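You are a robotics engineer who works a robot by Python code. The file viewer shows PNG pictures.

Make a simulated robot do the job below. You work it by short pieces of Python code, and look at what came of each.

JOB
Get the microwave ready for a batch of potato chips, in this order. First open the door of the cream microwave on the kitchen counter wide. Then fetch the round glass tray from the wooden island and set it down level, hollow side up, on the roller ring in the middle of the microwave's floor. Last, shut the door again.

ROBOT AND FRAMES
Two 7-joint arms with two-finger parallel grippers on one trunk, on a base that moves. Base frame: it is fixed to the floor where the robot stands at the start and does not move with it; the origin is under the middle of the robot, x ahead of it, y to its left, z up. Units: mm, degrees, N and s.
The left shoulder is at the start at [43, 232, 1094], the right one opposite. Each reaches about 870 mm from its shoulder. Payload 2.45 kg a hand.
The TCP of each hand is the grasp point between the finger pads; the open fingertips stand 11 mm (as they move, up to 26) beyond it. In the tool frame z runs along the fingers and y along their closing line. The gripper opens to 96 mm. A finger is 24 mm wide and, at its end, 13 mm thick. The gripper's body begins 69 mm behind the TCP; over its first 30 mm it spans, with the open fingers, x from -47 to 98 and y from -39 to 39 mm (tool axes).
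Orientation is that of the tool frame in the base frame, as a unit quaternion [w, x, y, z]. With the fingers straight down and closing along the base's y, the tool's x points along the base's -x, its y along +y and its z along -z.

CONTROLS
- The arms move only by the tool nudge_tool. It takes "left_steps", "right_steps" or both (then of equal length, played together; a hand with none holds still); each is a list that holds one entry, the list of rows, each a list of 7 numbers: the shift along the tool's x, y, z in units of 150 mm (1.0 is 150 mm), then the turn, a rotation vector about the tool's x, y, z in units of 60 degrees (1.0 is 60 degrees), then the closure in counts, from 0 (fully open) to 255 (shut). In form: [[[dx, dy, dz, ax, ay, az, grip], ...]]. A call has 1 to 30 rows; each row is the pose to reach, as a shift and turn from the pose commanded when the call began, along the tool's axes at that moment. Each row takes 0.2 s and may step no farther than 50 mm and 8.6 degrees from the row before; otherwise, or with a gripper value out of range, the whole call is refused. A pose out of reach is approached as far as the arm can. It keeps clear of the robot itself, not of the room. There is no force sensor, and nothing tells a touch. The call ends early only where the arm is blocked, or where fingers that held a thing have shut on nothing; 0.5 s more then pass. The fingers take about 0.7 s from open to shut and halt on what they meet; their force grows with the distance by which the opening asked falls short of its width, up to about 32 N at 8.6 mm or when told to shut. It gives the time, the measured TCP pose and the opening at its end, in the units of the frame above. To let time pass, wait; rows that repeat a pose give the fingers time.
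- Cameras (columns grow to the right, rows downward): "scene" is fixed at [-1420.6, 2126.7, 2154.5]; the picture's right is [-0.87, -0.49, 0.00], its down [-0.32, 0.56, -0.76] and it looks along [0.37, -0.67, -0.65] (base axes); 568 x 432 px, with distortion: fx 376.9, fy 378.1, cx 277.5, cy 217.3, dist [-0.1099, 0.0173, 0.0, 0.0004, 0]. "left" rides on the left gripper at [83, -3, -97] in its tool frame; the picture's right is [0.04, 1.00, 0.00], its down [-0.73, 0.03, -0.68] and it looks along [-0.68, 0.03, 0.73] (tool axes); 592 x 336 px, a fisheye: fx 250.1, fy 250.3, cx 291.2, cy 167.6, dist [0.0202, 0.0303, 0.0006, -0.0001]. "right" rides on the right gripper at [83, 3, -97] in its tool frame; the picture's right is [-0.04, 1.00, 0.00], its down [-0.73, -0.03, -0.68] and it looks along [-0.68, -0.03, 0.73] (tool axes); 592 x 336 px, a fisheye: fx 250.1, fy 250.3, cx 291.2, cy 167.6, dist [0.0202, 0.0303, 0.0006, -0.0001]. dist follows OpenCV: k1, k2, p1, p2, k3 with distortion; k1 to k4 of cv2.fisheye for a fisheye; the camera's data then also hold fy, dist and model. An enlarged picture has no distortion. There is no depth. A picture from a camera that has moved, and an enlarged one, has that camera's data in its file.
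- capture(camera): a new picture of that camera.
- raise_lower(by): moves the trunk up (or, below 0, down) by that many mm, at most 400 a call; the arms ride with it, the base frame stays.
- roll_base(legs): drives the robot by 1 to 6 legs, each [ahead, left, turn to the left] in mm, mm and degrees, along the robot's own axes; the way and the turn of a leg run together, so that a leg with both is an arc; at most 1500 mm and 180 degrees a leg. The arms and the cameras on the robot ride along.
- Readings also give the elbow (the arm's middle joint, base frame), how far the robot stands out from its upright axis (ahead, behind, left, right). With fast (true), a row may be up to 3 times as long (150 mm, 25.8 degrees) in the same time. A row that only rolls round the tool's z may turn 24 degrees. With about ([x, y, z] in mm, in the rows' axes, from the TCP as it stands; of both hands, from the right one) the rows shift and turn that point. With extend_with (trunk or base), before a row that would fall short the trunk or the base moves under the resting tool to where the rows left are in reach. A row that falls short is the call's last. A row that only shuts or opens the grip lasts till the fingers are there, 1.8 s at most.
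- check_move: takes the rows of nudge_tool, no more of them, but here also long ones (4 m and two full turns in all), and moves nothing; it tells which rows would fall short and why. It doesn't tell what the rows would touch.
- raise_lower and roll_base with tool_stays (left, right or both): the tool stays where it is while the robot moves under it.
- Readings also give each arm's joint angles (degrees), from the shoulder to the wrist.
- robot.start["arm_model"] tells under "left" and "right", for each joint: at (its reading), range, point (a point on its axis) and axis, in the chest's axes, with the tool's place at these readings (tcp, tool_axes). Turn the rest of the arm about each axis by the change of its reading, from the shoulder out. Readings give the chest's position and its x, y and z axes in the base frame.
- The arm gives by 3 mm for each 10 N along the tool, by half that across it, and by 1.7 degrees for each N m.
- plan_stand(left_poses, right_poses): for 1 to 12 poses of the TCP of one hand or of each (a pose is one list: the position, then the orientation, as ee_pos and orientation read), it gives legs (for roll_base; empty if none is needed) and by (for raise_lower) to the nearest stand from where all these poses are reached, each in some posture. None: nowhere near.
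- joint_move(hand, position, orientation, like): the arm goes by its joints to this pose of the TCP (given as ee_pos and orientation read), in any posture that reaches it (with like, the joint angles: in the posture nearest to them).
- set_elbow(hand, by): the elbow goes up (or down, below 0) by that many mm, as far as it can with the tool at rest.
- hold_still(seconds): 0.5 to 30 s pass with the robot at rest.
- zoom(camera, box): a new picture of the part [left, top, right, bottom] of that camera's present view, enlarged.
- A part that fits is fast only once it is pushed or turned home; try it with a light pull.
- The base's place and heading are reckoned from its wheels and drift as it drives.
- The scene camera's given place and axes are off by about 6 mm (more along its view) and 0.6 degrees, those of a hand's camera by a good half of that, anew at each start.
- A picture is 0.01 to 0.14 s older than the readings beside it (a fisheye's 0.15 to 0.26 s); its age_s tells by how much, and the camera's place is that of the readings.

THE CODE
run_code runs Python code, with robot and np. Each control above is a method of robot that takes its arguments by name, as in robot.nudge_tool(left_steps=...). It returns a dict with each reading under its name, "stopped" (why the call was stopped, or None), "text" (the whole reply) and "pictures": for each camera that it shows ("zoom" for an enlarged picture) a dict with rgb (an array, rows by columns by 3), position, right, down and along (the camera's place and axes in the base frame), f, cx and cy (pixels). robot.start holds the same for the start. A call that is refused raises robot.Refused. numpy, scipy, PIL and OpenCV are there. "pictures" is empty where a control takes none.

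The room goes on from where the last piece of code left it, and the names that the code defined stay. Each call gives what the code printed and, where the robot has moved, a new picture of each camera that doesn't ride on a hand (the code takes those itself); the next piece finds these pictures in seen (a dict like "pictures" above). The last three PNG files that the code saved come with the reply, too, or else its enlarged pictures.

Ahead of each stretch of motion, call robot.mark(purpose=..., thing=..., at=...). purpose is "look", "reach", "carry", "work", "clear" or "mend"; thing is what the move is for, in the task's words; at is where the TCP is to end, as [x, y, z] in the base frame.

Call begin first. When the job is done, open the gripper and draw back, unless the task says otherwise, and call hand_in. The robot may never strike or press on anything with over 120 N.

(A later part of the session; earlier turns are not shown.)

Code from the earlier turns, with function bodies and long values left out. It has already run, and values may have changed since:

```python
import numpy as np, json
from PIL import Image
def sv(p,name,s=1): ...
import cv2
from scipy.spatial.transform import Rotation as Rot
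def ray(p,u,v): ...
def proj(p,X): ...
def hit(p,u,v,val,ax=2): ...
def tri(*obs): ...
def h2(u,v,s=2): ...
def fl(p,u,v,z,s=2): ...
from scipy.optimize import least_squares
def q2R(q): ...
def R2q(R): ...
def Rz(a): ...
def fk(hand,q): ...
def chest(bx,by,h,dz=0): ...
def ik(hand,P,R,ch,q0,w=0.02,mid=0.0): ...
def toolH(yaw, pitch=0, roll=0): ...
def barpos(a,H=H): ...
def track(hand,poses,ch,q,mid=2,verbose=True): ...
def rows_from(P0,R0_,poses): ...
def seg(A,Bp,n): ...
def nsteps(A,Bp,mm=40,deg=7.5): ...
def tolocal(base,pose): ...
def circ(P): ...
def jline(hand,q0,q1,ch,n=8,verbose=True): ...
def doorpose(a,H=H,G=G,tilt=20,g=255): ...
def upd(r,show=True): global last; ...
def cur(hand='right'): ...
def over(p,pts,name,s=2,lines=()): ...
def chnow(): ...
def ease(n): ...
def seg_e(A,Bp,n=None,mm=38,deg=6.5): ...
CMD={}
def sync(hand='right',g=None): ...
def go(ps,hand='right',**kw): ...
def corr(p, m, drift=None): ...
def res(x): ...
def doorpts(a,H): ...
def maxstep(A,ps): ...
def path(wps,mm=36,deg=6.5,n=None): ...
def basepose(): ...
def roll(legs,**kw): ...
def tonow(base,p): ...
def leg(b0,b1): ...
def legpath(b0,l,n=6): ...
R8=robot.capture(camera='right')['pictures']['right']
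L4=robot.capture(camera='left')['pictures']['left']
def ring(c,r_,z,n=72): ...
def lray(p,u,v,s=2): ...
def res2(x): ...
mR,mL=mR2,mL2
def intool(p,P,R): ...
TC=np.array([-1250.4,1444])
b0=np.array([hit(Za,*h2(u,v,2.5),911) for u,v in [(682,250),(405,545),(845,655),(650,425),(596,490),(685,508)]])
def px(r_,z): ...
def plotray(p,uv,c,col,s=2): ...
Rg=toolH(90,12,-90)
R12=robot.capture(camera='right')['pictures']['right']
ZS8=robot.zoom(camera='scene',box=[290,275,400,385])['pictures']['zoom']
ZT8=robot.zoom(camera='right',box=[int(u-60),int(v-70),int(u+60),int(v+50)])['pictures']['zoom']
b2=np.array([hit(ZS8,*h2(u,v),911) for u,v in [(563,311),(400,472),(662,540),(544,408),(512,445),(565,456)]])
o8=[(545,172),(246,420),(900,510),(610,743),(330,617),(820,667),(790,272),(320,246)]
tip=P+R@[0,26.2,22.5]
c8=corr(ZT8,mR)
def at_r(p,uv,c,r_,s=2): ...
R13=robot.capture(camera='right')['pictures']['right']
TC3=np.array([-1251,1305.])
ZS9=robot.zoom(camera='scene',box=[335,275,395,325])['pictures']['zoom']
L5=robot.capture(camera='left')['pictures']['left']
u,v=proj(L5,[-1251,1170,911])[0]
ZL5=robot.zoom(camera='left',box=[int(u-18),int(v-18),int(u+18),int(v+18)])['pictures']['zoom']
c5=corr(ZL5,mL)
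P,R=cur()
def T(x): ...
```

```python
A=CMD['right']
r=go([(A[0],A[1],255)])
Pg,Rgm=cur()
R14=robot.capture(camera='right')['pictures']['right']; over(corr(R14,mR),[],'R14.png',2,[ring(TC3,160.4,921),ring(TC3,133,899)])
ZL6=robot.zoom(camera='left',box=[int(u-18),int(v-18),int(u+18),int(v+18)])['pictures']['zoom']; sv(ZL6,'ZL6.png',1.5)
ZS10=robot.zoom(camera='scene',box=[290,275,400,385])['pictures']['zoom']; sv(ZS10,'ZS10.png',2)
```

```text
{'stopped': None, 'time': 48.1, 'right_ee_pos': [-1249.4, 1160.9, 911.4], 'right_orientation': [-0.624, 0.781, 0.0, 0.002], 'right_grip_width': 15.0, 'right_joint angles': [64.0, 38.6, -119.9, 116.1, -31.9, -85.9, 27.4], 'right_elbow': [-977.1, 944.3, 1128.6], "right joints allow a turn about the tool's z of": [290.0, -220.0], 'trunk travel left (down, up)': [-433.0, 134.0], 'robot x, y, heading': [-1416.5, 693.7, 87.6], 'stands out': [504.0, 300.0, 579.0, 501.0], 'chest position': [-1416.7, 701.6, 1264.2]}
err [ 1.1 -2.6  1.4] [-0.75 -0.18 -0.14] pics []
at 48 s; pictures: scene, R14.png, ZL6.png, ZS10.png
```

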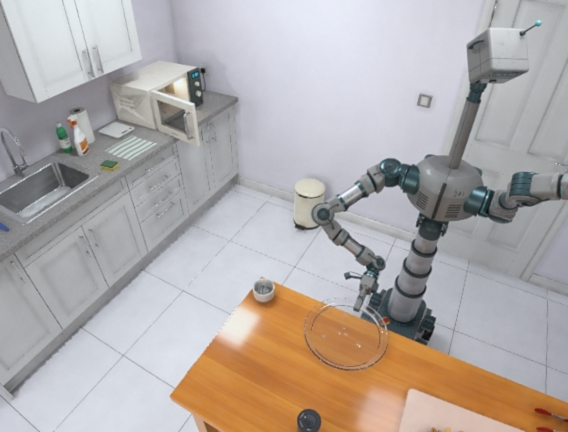

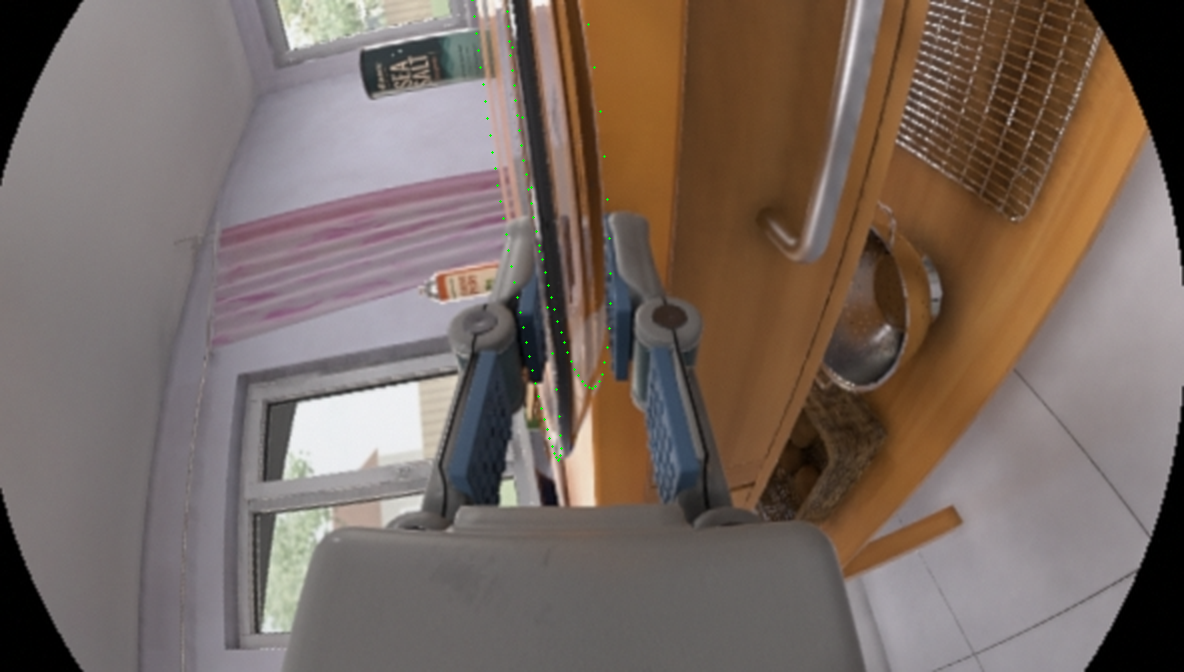

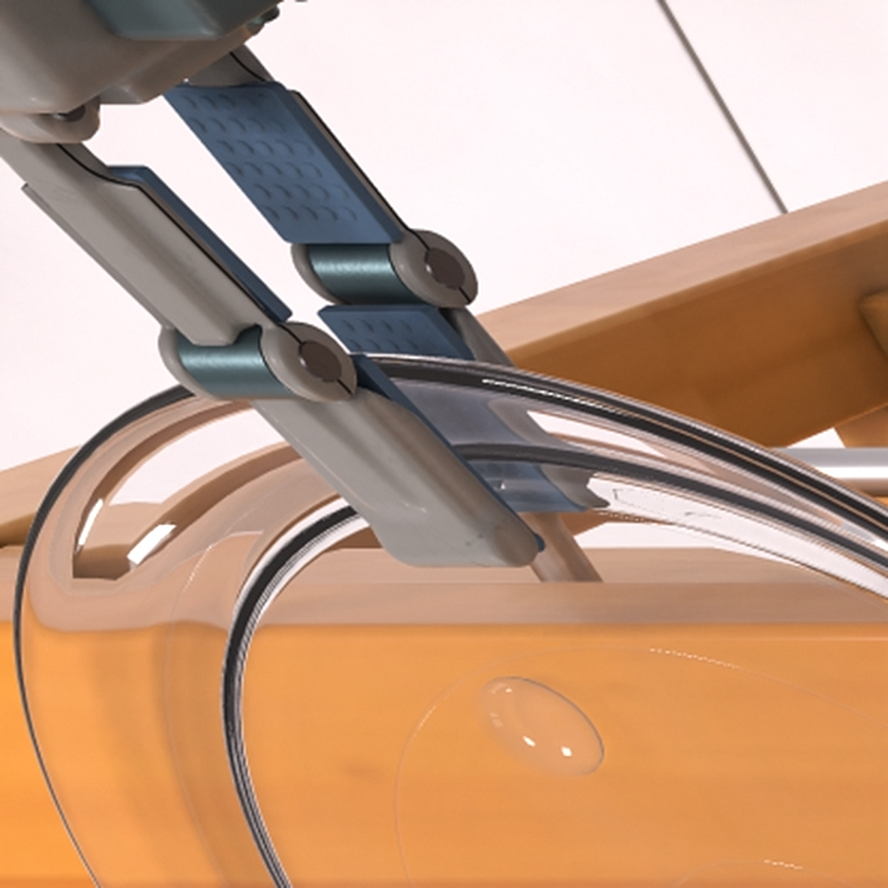

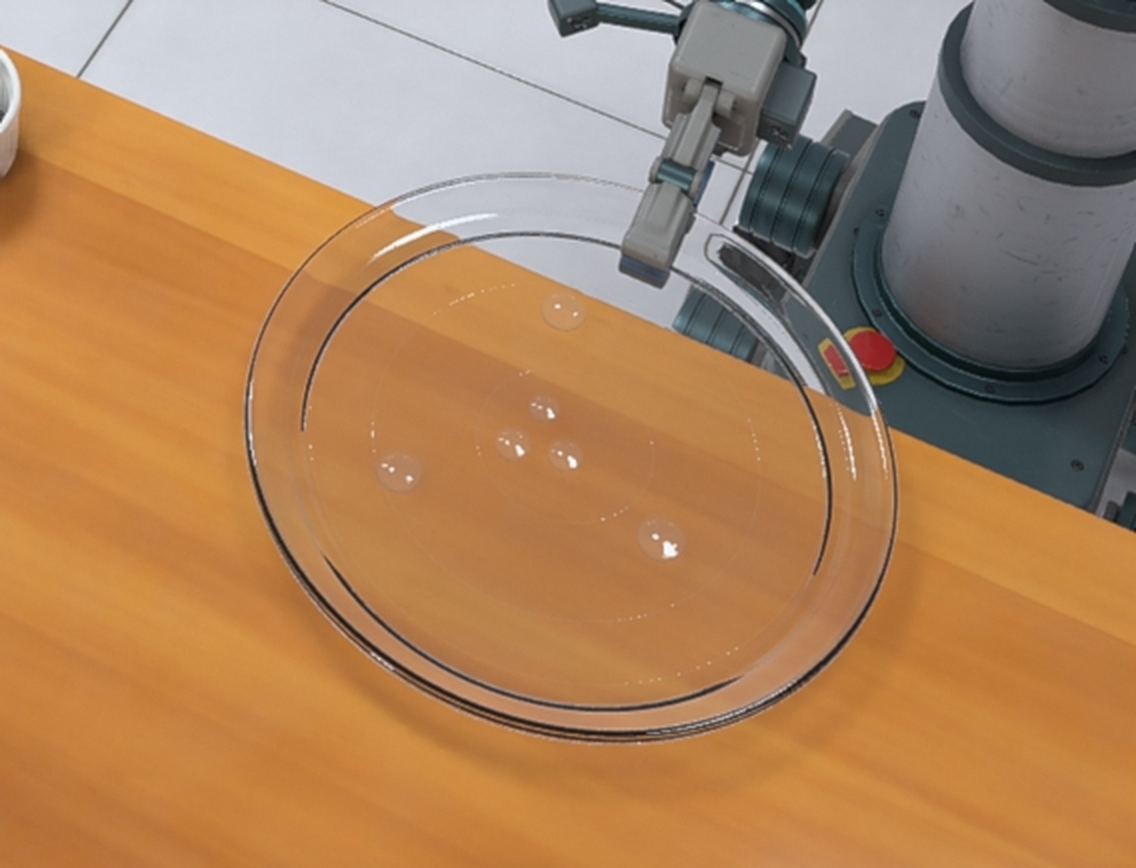

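```python
TC3=np.array([-1249.5,1307.5])
tray_t=Rgm.T@(np.r_[TC3,899.5]-Pg); tray_R=Rgm.T.copy()   # tray frame (origin: middle of the foot plane) in the tool frame
print(tray_t)
def trayring(P,R,r_,z,n=90,t=None,Rt=None):
    t=tray_t if t is None else t; Rt=tray_R if Rt is None else Rt
    return P+(R@(t+(Rt@ring([0,0],r_,z,n).T).T).T).T
ZG0=robot.zoom(camera='right',box=[215,2,325,112])['pictures']['zoom']
ZG0b=robot.zoom(camera='right',box=[225,105,355,235])['pictures']['zoom']
robot.mark(purpose='carry',thing='glass tray',at=[575,231,978])
A=CMD['right']
r=go(seg_e(A,(A[0]+[0,0,25],toolH(90,9.5,-90),255),6))
P,R=cur()
R15=robot.capture(camera='right')['pictures']['right']; over(corr(R15,mR),[],'R15.png',2,[trayring(P,R,160.4,21.5),trayring(P,R,133,0)])
ZG1=robot.zoom(camera='right',box=[215,2,325,112])['pictures']['zoom']
ZG1b=robot.zoom(camera='right',box=[225,105,355,235])['pictures']['zoom']
Image.fromarray(np.vstack([np.hstack([ZG0['rgb'],ZG1['rgb']]),np.hstack([ZG0b['rgb'],ZG1b['rgb']])])).save('cmp.png')
ZS11=robot.zoom(camera='scene',box=[290,275,400,385])['pictures']['zoom']; sv(ZS11,'ZS11.png',2)
```

```text
[ -0.503 -20.753 145.61 ]
{'stopped': None, 'time': 50.0, 'right_ee_pos': [-1247.2, 1161.4, 932.9], 'right_orientation': [-0.642, 0.767, -0.003, -0.002], 'right_grip_width': 17.7, 'right_joint angles': [64.6, 39.9, -119.0, 118.4, -34.0, -87.3, 26.4], 'right_elbow': [-972.5, 943.3, 1132.2], "right joints allow a turn about the tool's z of": [290.0, -220.0], 'trunk travel left (down, up)': [-433.0, 134.0], 'robot x, y, heading': [-1416.5, 693.7, 87.6], 'stands out': [505.0, 300.0, 578.0, 508.0], 'chest position': [-1416.8, 701.8, 1265.4]}
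err [ 3.3 -2.1 -2.1] [-0.64  0.4  -0.11] pics []
at 50 s; pictures: scene, R15.png, cmp.png, ZS11.png
```

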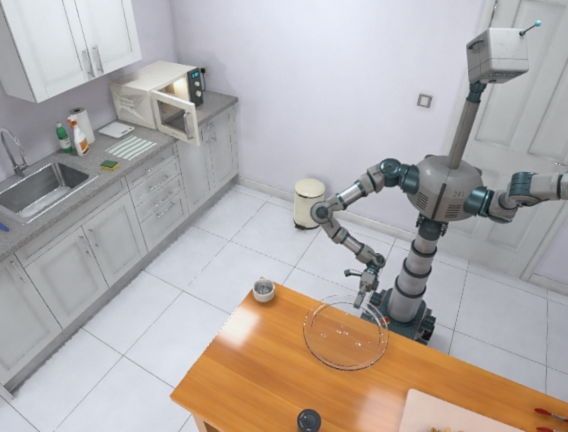

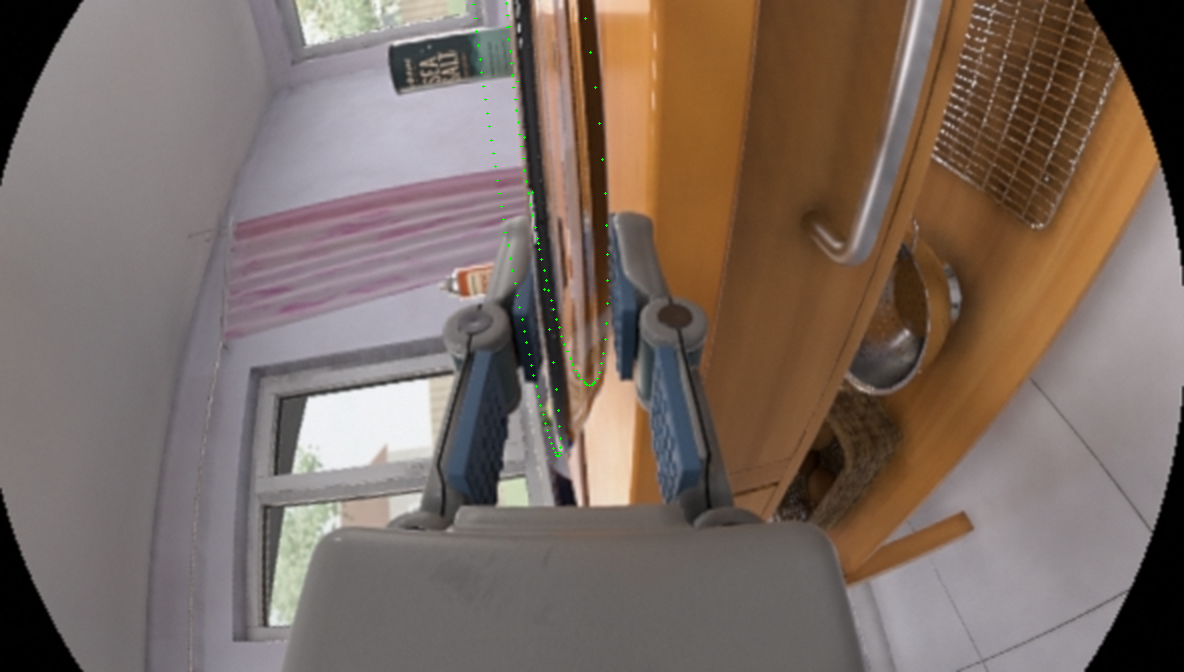

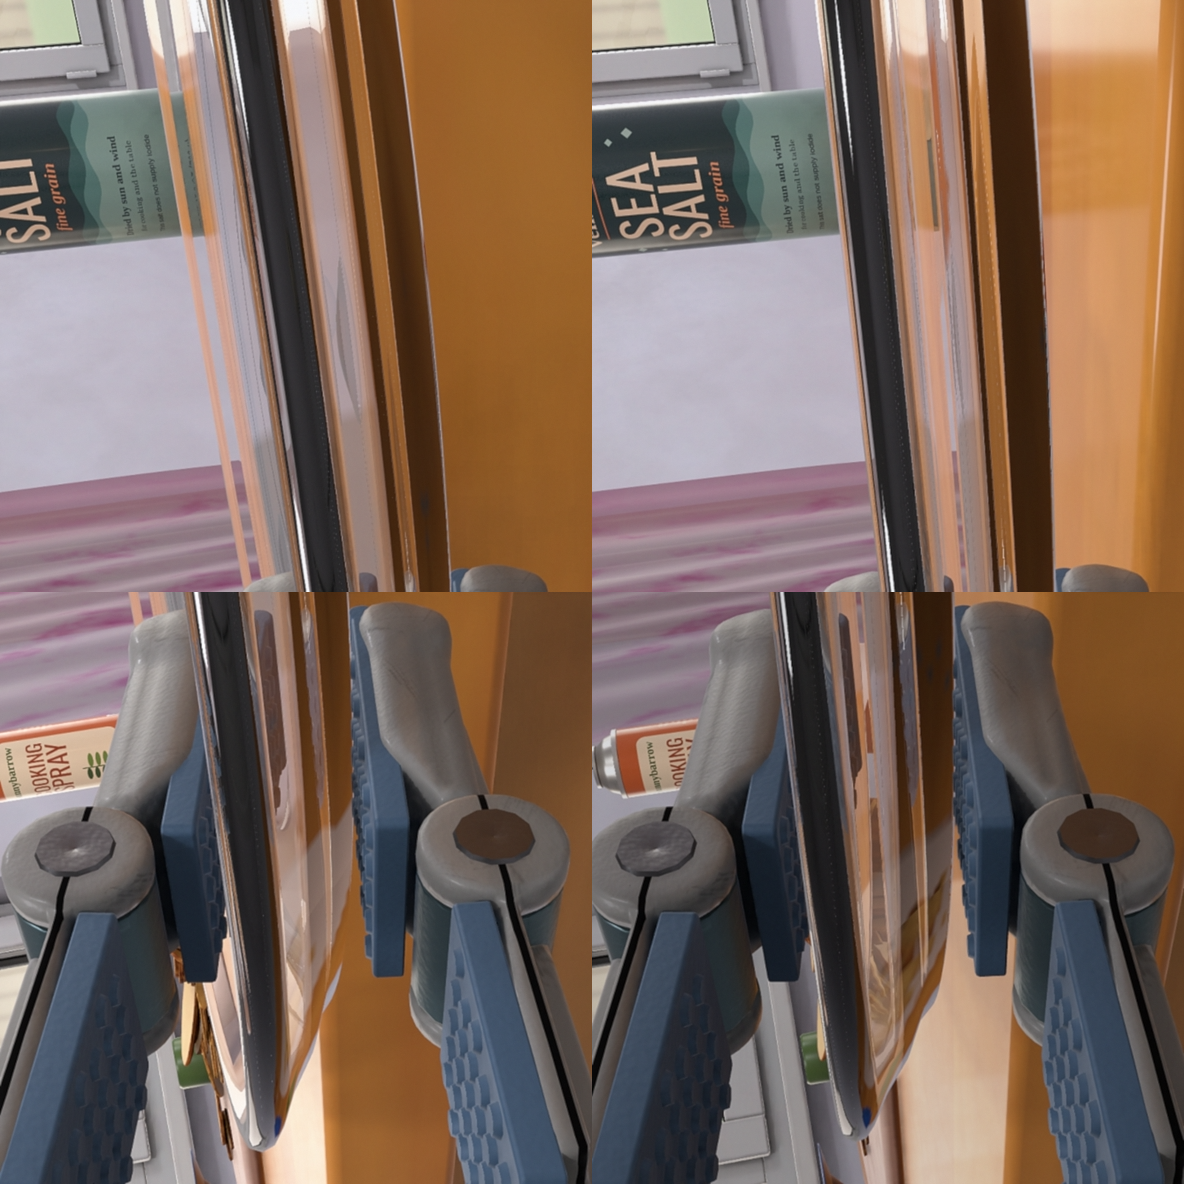

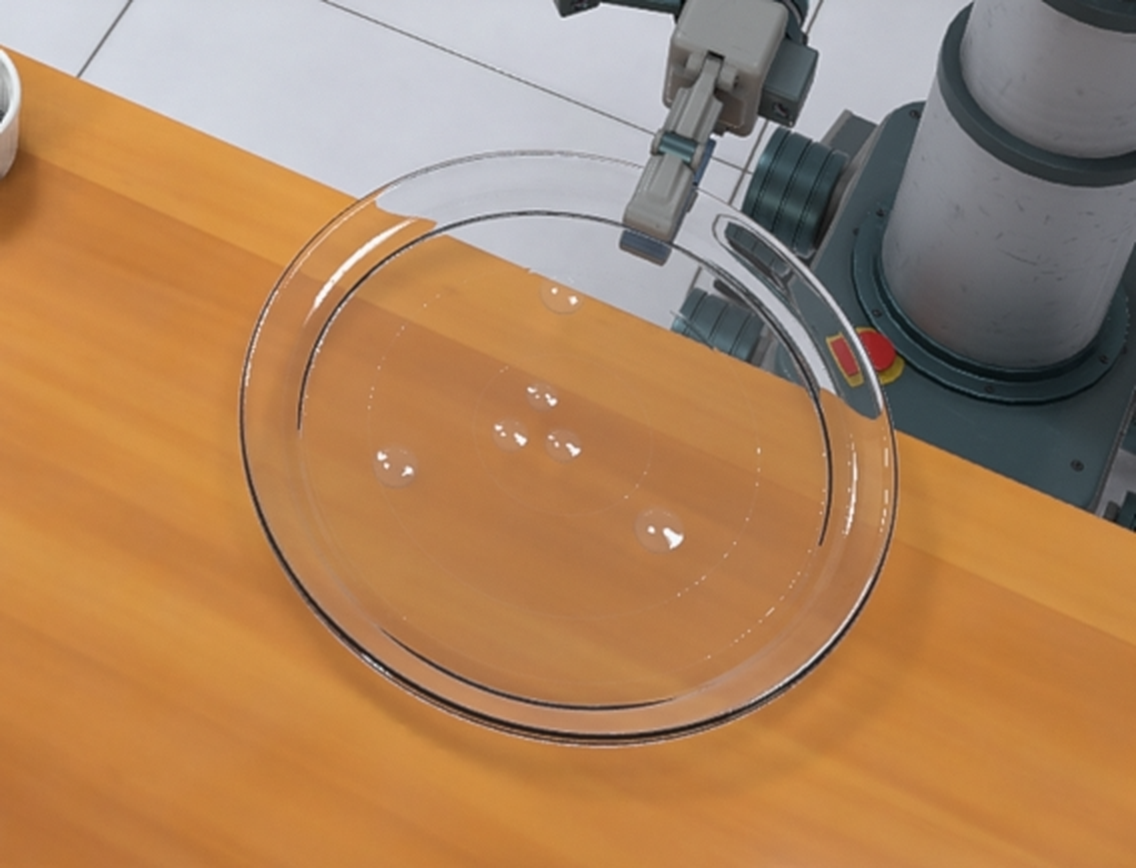

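```python
P15,R15r=cur()
ZL7=robot.zoom(camera='left',box=[int(u-18),int(v-18),int(u+18),int(v+18)])['pictures']['zoom']; sv(ZL7,'ZL7.png',1.5)
u2,v2=proj(L5,[-1250,1305,920])[0]
ZL8=robot.zoom(camera='left',box=[int(u2-40),int(v2-40),int(u2+40),int(v2+40)])['pictures']['zoom']; sv(ZL8,'ZL8.png',2)
# true turn of the hand from far features
def match(a,b,box):
    ga=cv2.cvtColor(a['rgb'],cv2.COLOR_RGB2GRAY); gb=cv2.cvtColor(b['rgb'],cv2.COLOR_RGB2GRAY)
    m=np.zeros_like(ga); m[box[1]:box[3],box[0]:box[2]]=255
    p=cv2.goodFeaturesToTrack(ga,20,0.05,5,mask=m); q,st_,e=cv2.calcOpticalFlowPyrLK(ga,gb,p,None,winSize=(13,13),maxLevel=2)
    return p[st_==1],q[st_==1]
for a,b in((R12,R13),(R13,R14),(R14,R15)):
    p,q=match(a,b,(115,180,180,320))
    print(np.round([np.degrees(np.arcsin(ray(b,*y)[2])-np.arcsin(ray(a,*x)[2])) for x,y in zip(p,q)],2))
# tray tilt from the scene picture
dr0=b2.copy(); c0=np.array([-1258,1308.1,900.])
uv1=np.array([h2(*x) for x in [(562,293),(396,467),(660,530),(542,396),(510,435),(563,444)]])
o11=[(545,150),(238,415),(901,500),(606,748),(330,625),(820,665),(790,250),(320,226)]
def f(x):
    Rx=Rot.from_rotvec(np.radians([x[0],x[1],x[2]])).as_matrix(); piv=c0+[0,-140,10]
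    X=(Rx@(dr0-piv).T).T+piv+[x[3],x[4],21.5]
    return np.r_[(proj(ZS11,X)-uv1).ravel(),(x[3]-2.2)/1,(x[4]-.5)/1,x[1]/.5]
s=least_squares(f,np.zeros(5)); print(s.x,s.fun.std())
```

```text
[ 0.67  0.65  0.66  0.68  1.04 16.74  1.05 -4.62  0.94  0.84  0.79  1.02  1.    9.41  0.63  0.49  0.67  0.6   0.32]
[-0.65 -0.56 -0.66 -0.66 -0.69 -0.65 -0.63 -0.68 -0.66 -0.69 -0.74 -0.67 -0.64 -0.76 -0.68 -0.79 -0.81 -0.56 -0.64 -0.86]
[0.54 0.87 0.68 1.02 0.89 0.88 0.86 0.66 0.84 0.94 0.94 1.03 0.83 0.89 0.98 0.88 0.9  0.57 1.43 2.45]
[-5.238  0.135  0.162  2.373  0.693] 0.28207372766343985
at 50 s; pictures: ZL7.png, ZL8.png
```

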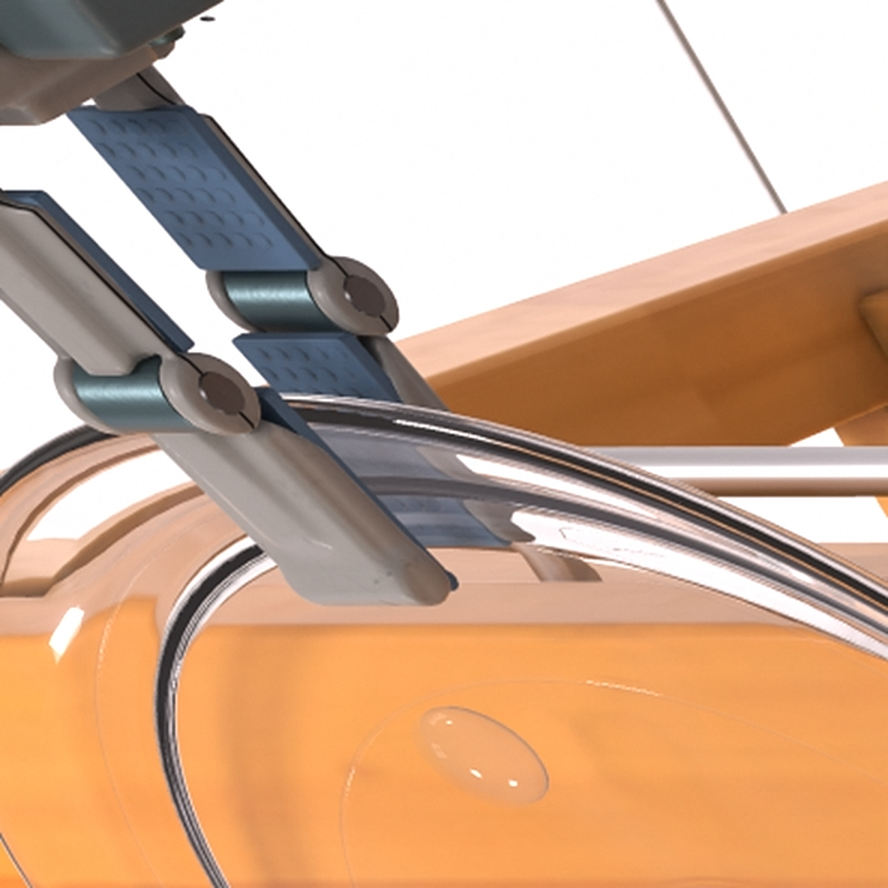

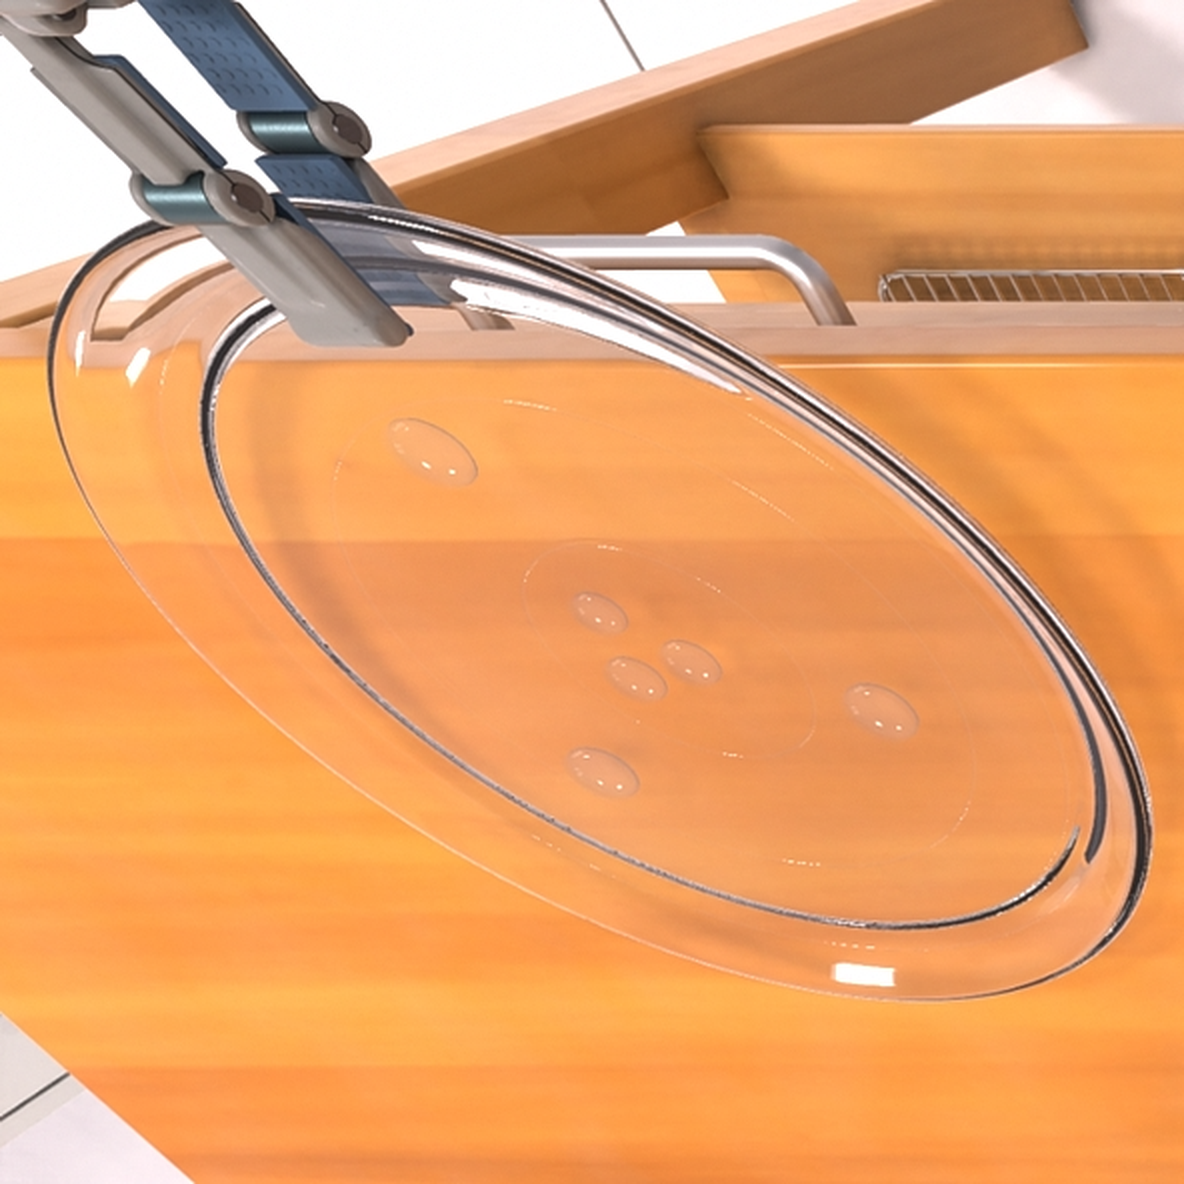

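```python
wy=hit(corr(R8,mR),*h2(560,398),0)[1]; wx=hit(corr(L4,mL),*h2(850,50),0)[0]; print(wx,wy)
def wallpt(p,uv):
    c=[hit(p,*uv,wy,1),hit(p,*uv,wx,0)]; c=[x for x in c if (x-p['position'])@ray(p,*uv)>0]
    return min(c,key=lambda x:np.linalg.norm(x-p['position']))
def relrot(a,b,boxes=((115,180,180,320),(135,2,178,30),(110,105,200,175))):
    D0=[];D1=[]
    for bx in boxes:
        p,q=match(a,b,bx)
        for x,y in zip(p,q):
            w=wallpt(a,x)-b['position']; D0.append(w/np.linalg.norm(w)); D1.append(ray(b,*y))
    D0=np.array(D0);D1=np.array(D1)
    s=least_squares(lambda x:((Rot.from_rotvec(np.radians(x)).apply(D1)-D0)/0.002).ravel(),np.zeros(3),loss='cauchy')
    return s.x.round(2)
def A_(p): 
    U,_,Vt=np.linalg.svd(np.c_[p['right'],p['down'],p['along']]); return U@Vt
for n,a,b in(('12-13',R12,R13),('13-14',R13,R14),('14-15',R14,R15),('13-15',R13,R15)):
    rep=np.degrees(Rot.from_matrix(A_(b)@A_(a).T).as_rotvec()); c=relrot(a,b); print(n,'reported',rep.round(2),'correction',c,'true',(rep+c).round(2))
```

```text
-2755.502853782873 4662.698627745267
12-13 reported [ 0.   -0.   -0.17] correction [-0.05  0.02  0.21] true [-0.05  0.02  0.04]
13-14 reported [-0.91 -0.6   0.31] correction [ 0.55  0.38 -0.22] true [-0.36 -0.22  0.09]
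14-15 reported [ 2.66  0.52 -0.01] correction [-1.15 -0.68 -0.07] true [ 1.51 -0.16 -0.08]
13-15 reported [ 1.75 -0.09  0.29] correction [-0.63 -0.38 -0.29] true [ 1.12 -0.47  0.  ]
at 50 s; pictures: none, as the robot has not moved
```

```python
A=CMD['right']
dn=(np.array([-1251.5,1145.5,910]),toolH(90,5,-90),255)
op=(dn[0],dn[1],125)
deep=(np.array([-1251,1163.5,910]),toolH(90,-10.5,-90),125)
ps=seg_e(A,dn,5)+[op]+seg_e(op,deep,4)
print(robot.check_move(right_steps=rows_from(*A[:2],ps))['text'])
robot.mark(purpose='mend',thing='glass tray',at=[-1250,1161,911])
r=go(ps)
P,R=cur(); TC4=TC3+[0,-18]
R16=robot.capture(camera='right')['pictures']['right']; over(corr(R16,mR),[],'R16.png',2,[ring(TC4,160.4,921),ring(TC4,133,899)])
ZL9=robot.zoom(camera='left',box=[int(u-18),int(v-18),int(u+18),int(v+18)])['pictures']['zoom']; sv(ZL9,'ZL9.png',1.5)
ZS12=robot.zoom(camera='scene',box=[290,235,420,375])['pictures']['zoom']; sv(ZS12,'ZS12.png',2.5)
```

```text
every row is in reach
{'stopped': None, 'time': 52.8, 'right_ee_pos': [-1249.4, 1162.2, 910.3], 'right_orientation': [0.77, -0.638, 0.002, 0.001], 'right_grip_width': 48.4, 'right_joint angles': [54.5, 33.5, -119.5, 100.3, -57.5, -95.6, 35.5], 'right_elbow': [-1006.5, 929.8, 1077.6], "right joints allow a turn about the tool's z of": [140.0, -220.0], 'trunk travel left (down, up)': [-433.0, 134.0], 'robot x, y, heading': [-1416.5, 693.7, 87.6], 'stands out': [507.0, 300.0, 579.0, 477.0], 'chest position': [-1416.6, 701.3, 1263.9]}
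err [ 1.6 -1.3  0.3] [ 0.21  0.25 -0.06] pics []
at 53 s; pictures: scene, R16.png, ZL9.png, ZS12.png
```

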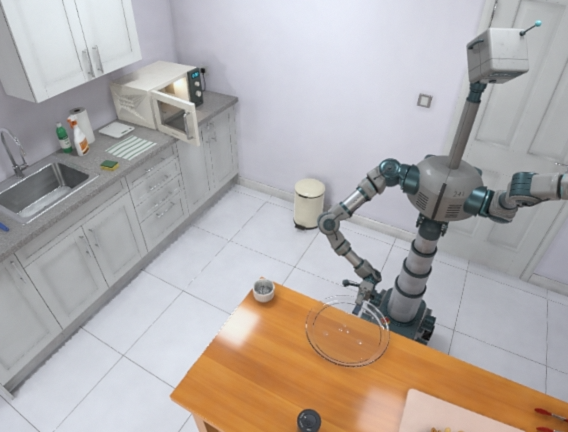

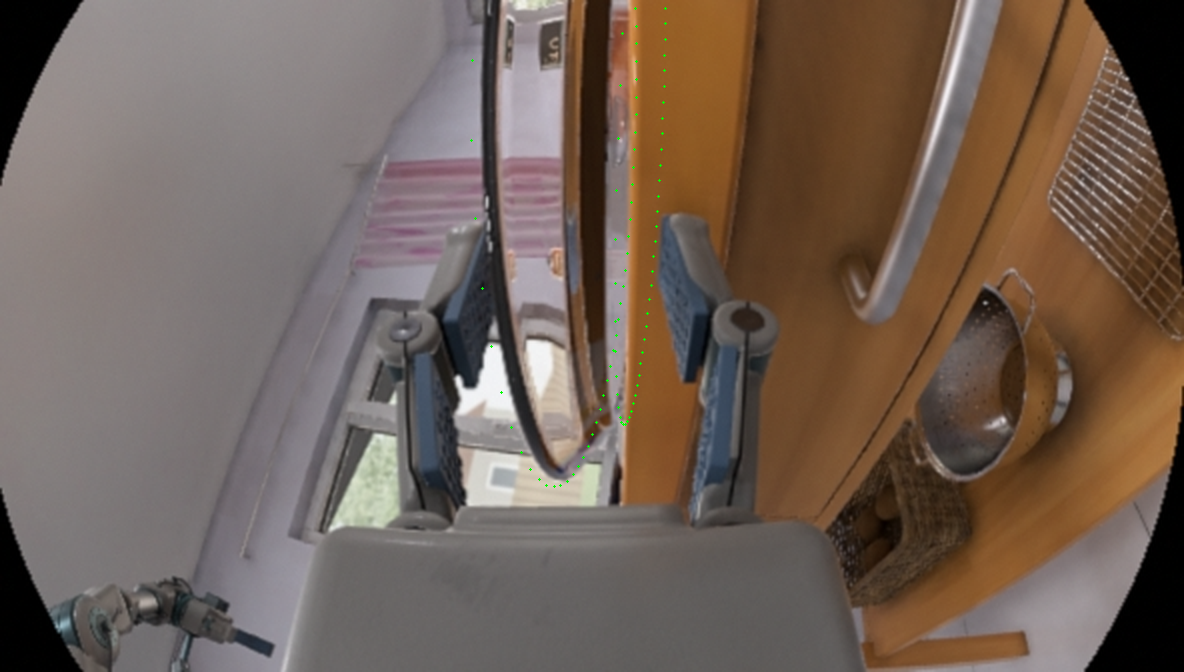

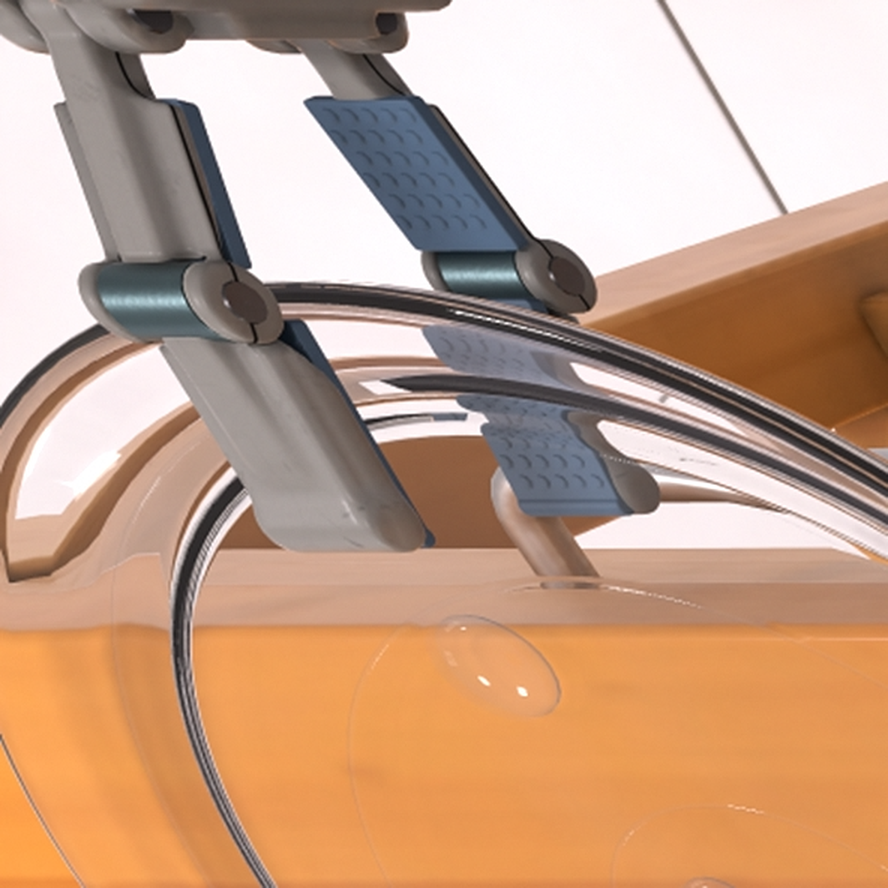

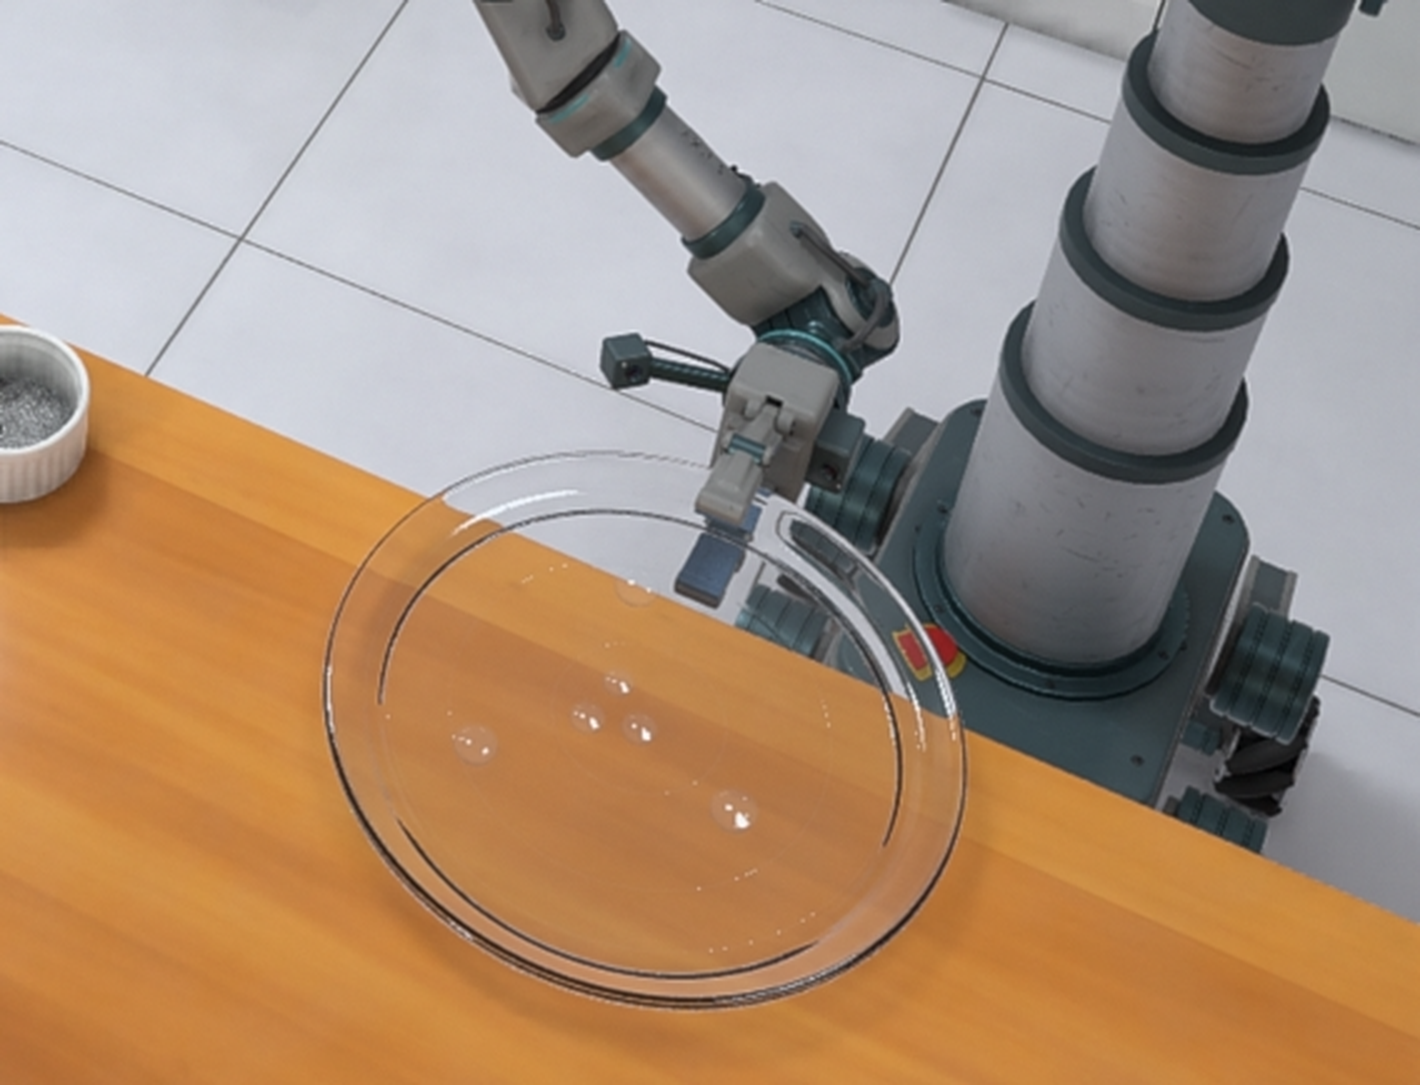

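```python
c9=corr(ZL9,mL); P,R=cur()
x=hit(c9,*h2(300,281,1.5),920); print('rim',x.round(1),T(x))
b3=np.array([hit(ZS12,*h2(u_,v_,2.5),911) for u_,v_ in [(636,588),(475,744),(735,810),(618,682),(587,717),(638,728)]]); print((b3-b2).mean(0))
print('knuckles',T(hit(c9,*h2(246,300,1.5),P[0]-15,0)),T(hit(c9,*h2(568,272,1.5),P[0]-15,0)))
print('prox pad',[T(hit(c9,*h2(*uv,1.5),P[0]-12,0)) for uv in[(249,263),(196,104),(520,252),(415,100)]],'distal base',T(hit(c9,*h2(304,323,1.5),P[0]-12,0)),'tip',T(hit(c9,*h2(433,542,1.5),P[0]-12,0)))
ZG2=robot.zoom(camera='right',box=[220,90,370,245])['pictures']['zoom']; sv(ZG2,'ZG2.png',2)
```

```text
rim [-1255.9  1135.2   920. ] [ -6.5 -14.5 -24.8]
[  0.679 -14.375   0.   ]
knuckles [-15.1 -36.1 -22.2] [-14.8  39.8 -24.2]
prox pad [array([-12.1, -28.4, -28.6]), array([-12. , -21.2, -56.6]), array([-11.8,  33.6, -28.4]), array([-11.8,  27. , -57.6])] distal base [-12.1 -24.  -17.4] tip [-12.1 -22.3  25.1]
at 53 s; pictures: ZG2.png
```

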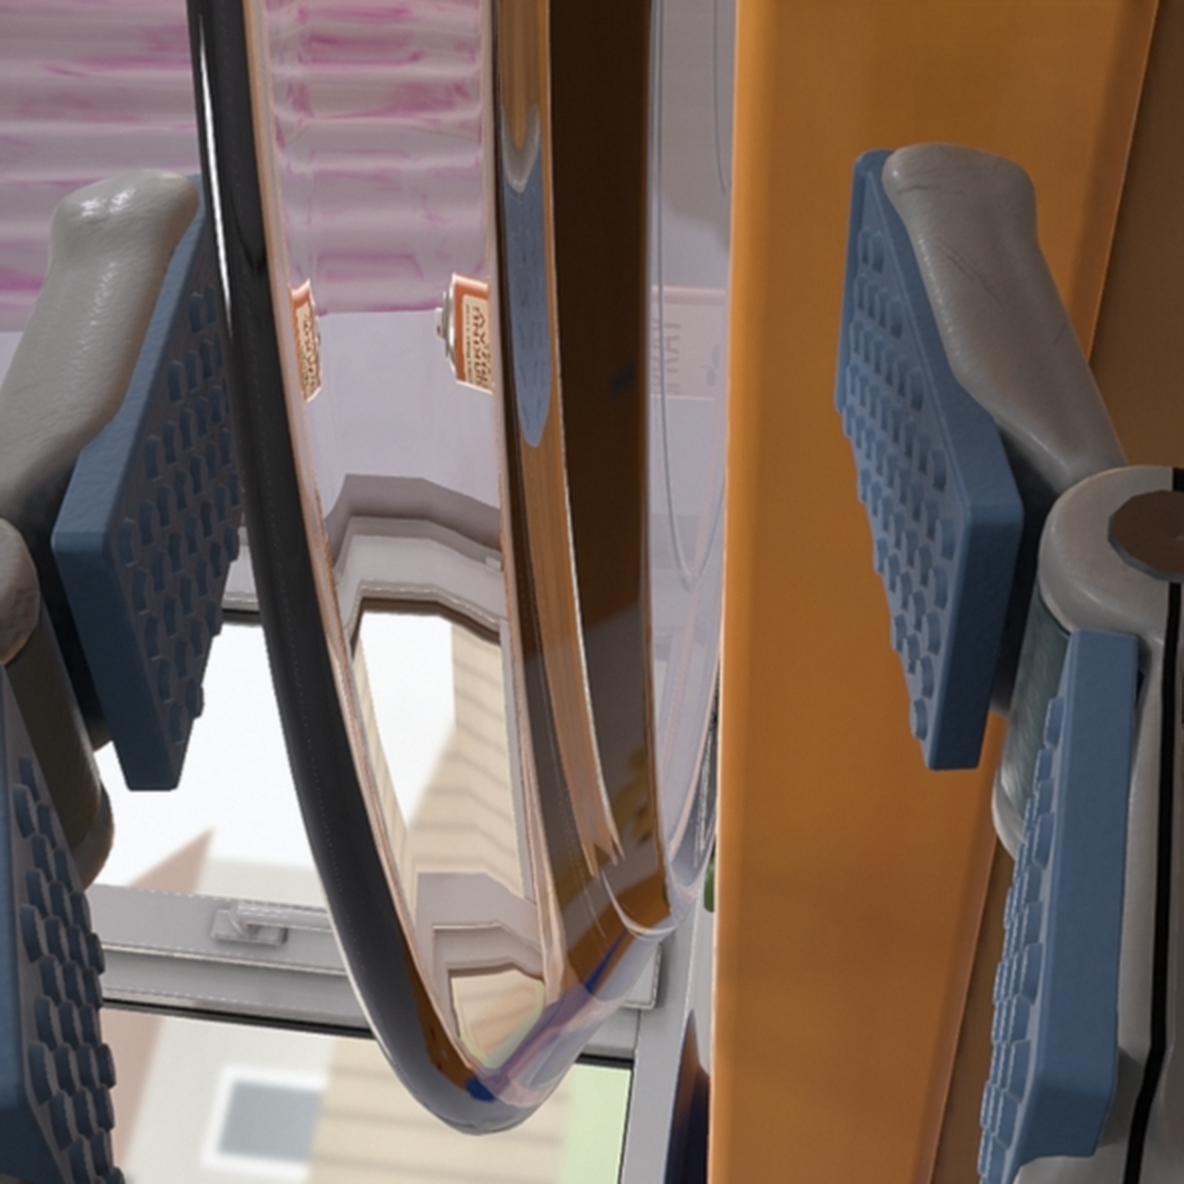

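```python
A=CMD['right']; TC4=TC3+[0.7,-14.4]
g1=(A[0]+[0,2.5,1],A[1],150)
r=go([g1,(g1[0],g1[1],255)])
Pg,Rgm=cur()
R17=robot.capture(camera='right')['pictures']['right']
ZG3=robot.zoom(camera='right',box=[220,90,370,245])['pictures']['zoom']
ZS13=robot.zoom(camera='scene',box=[290,275,400,385])['pictures']['zoom']
robot.mark(purpose='carry',thing='glass tray',at=[590,205,995])
A=CMD['right']
r=go(seg_e(A,(A[0]+[0,0,30],toolH(90,-12,-90),255),6))
R18=robot.capture(camera='right')['pictures']['right']; sv(R18,'R18.png',2)
ZG4=robot.zoom(camera='right',box=[220,90,370,245])['pictures']['zoom']
ZS14=robot.zoom(camera='scene',box=[290,275,400,385])['pictures']['zoom']
Image.fromarray(np.hstack([ZG3['rgb'],ZG4['rgb']])).resize((1776,888),Image.LANCZOS).save('cmp.png')
Image.fromarray(np.vstack([ZS13['rgb'],ZS14['rgb']])).resize((1136,1736),Image.LANCZOS).save('cmp2.png')
```

```text
{'stopped': None, 'time': 54.2, 'right_ee_pos': [-1248.2, 1164.6, 909.3], 'right_orientation': [0.756, -0.655, 0.002, 0.001], 'right_grip_width': 17.9, 'right_joint angles': [55.2, 34.4, -119.2, 102.4, -55.4, -94.0, 34.4], 'right_elbow': [-1001.2, 930.4, 1081.3], "right joints allow a turn about the tool's z of": [140.0, -220.0], 'trunk travel left (down, up)': [-433.0, 134.0], 'robot x, y, heading': [-1416.6, 693.7, 87.6], 'stands out': [507.0, 300.0, 578.0, 482.0], 'chest position': [-1416.7, 702.6, 1264.2]}
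err [ 2.8 -1.4 -1.7] [-2.31  0.25 -0.06] pics []
{'stopped': None, 'time': 56.4, 'right_ee_pos': [-1248.2, 1163.3, 940.2], 'right_orientation': [0.776, -0.63, 0.003, 0.001], 'right_grip_width': 17.9, 'right_joint angles': [56.9, 35.3, -119.2, 105.4, -57.6, -96.5, 32.5], 'right_elbow': [-995.7, 933.3, 1092.4], "right joints allow a turn about the tool's z of": [150.0, -220.0], 'trunk travel left (down, up)': [-433.0, 134.0], 'robot x, y, heading': [-1416.5, 693.7, 87.6], 'stands out': [506.0, 300.0, 578.0, 486.0], 'chest position': [-1417.2, 703.7, 1265.8]}
err [ 2.8 -2.7 -0.8] [-0.14  0.34 -0.13] pics []
at 56 s; pictures: scene, R18.png, cmp.png, cmp2.png
```

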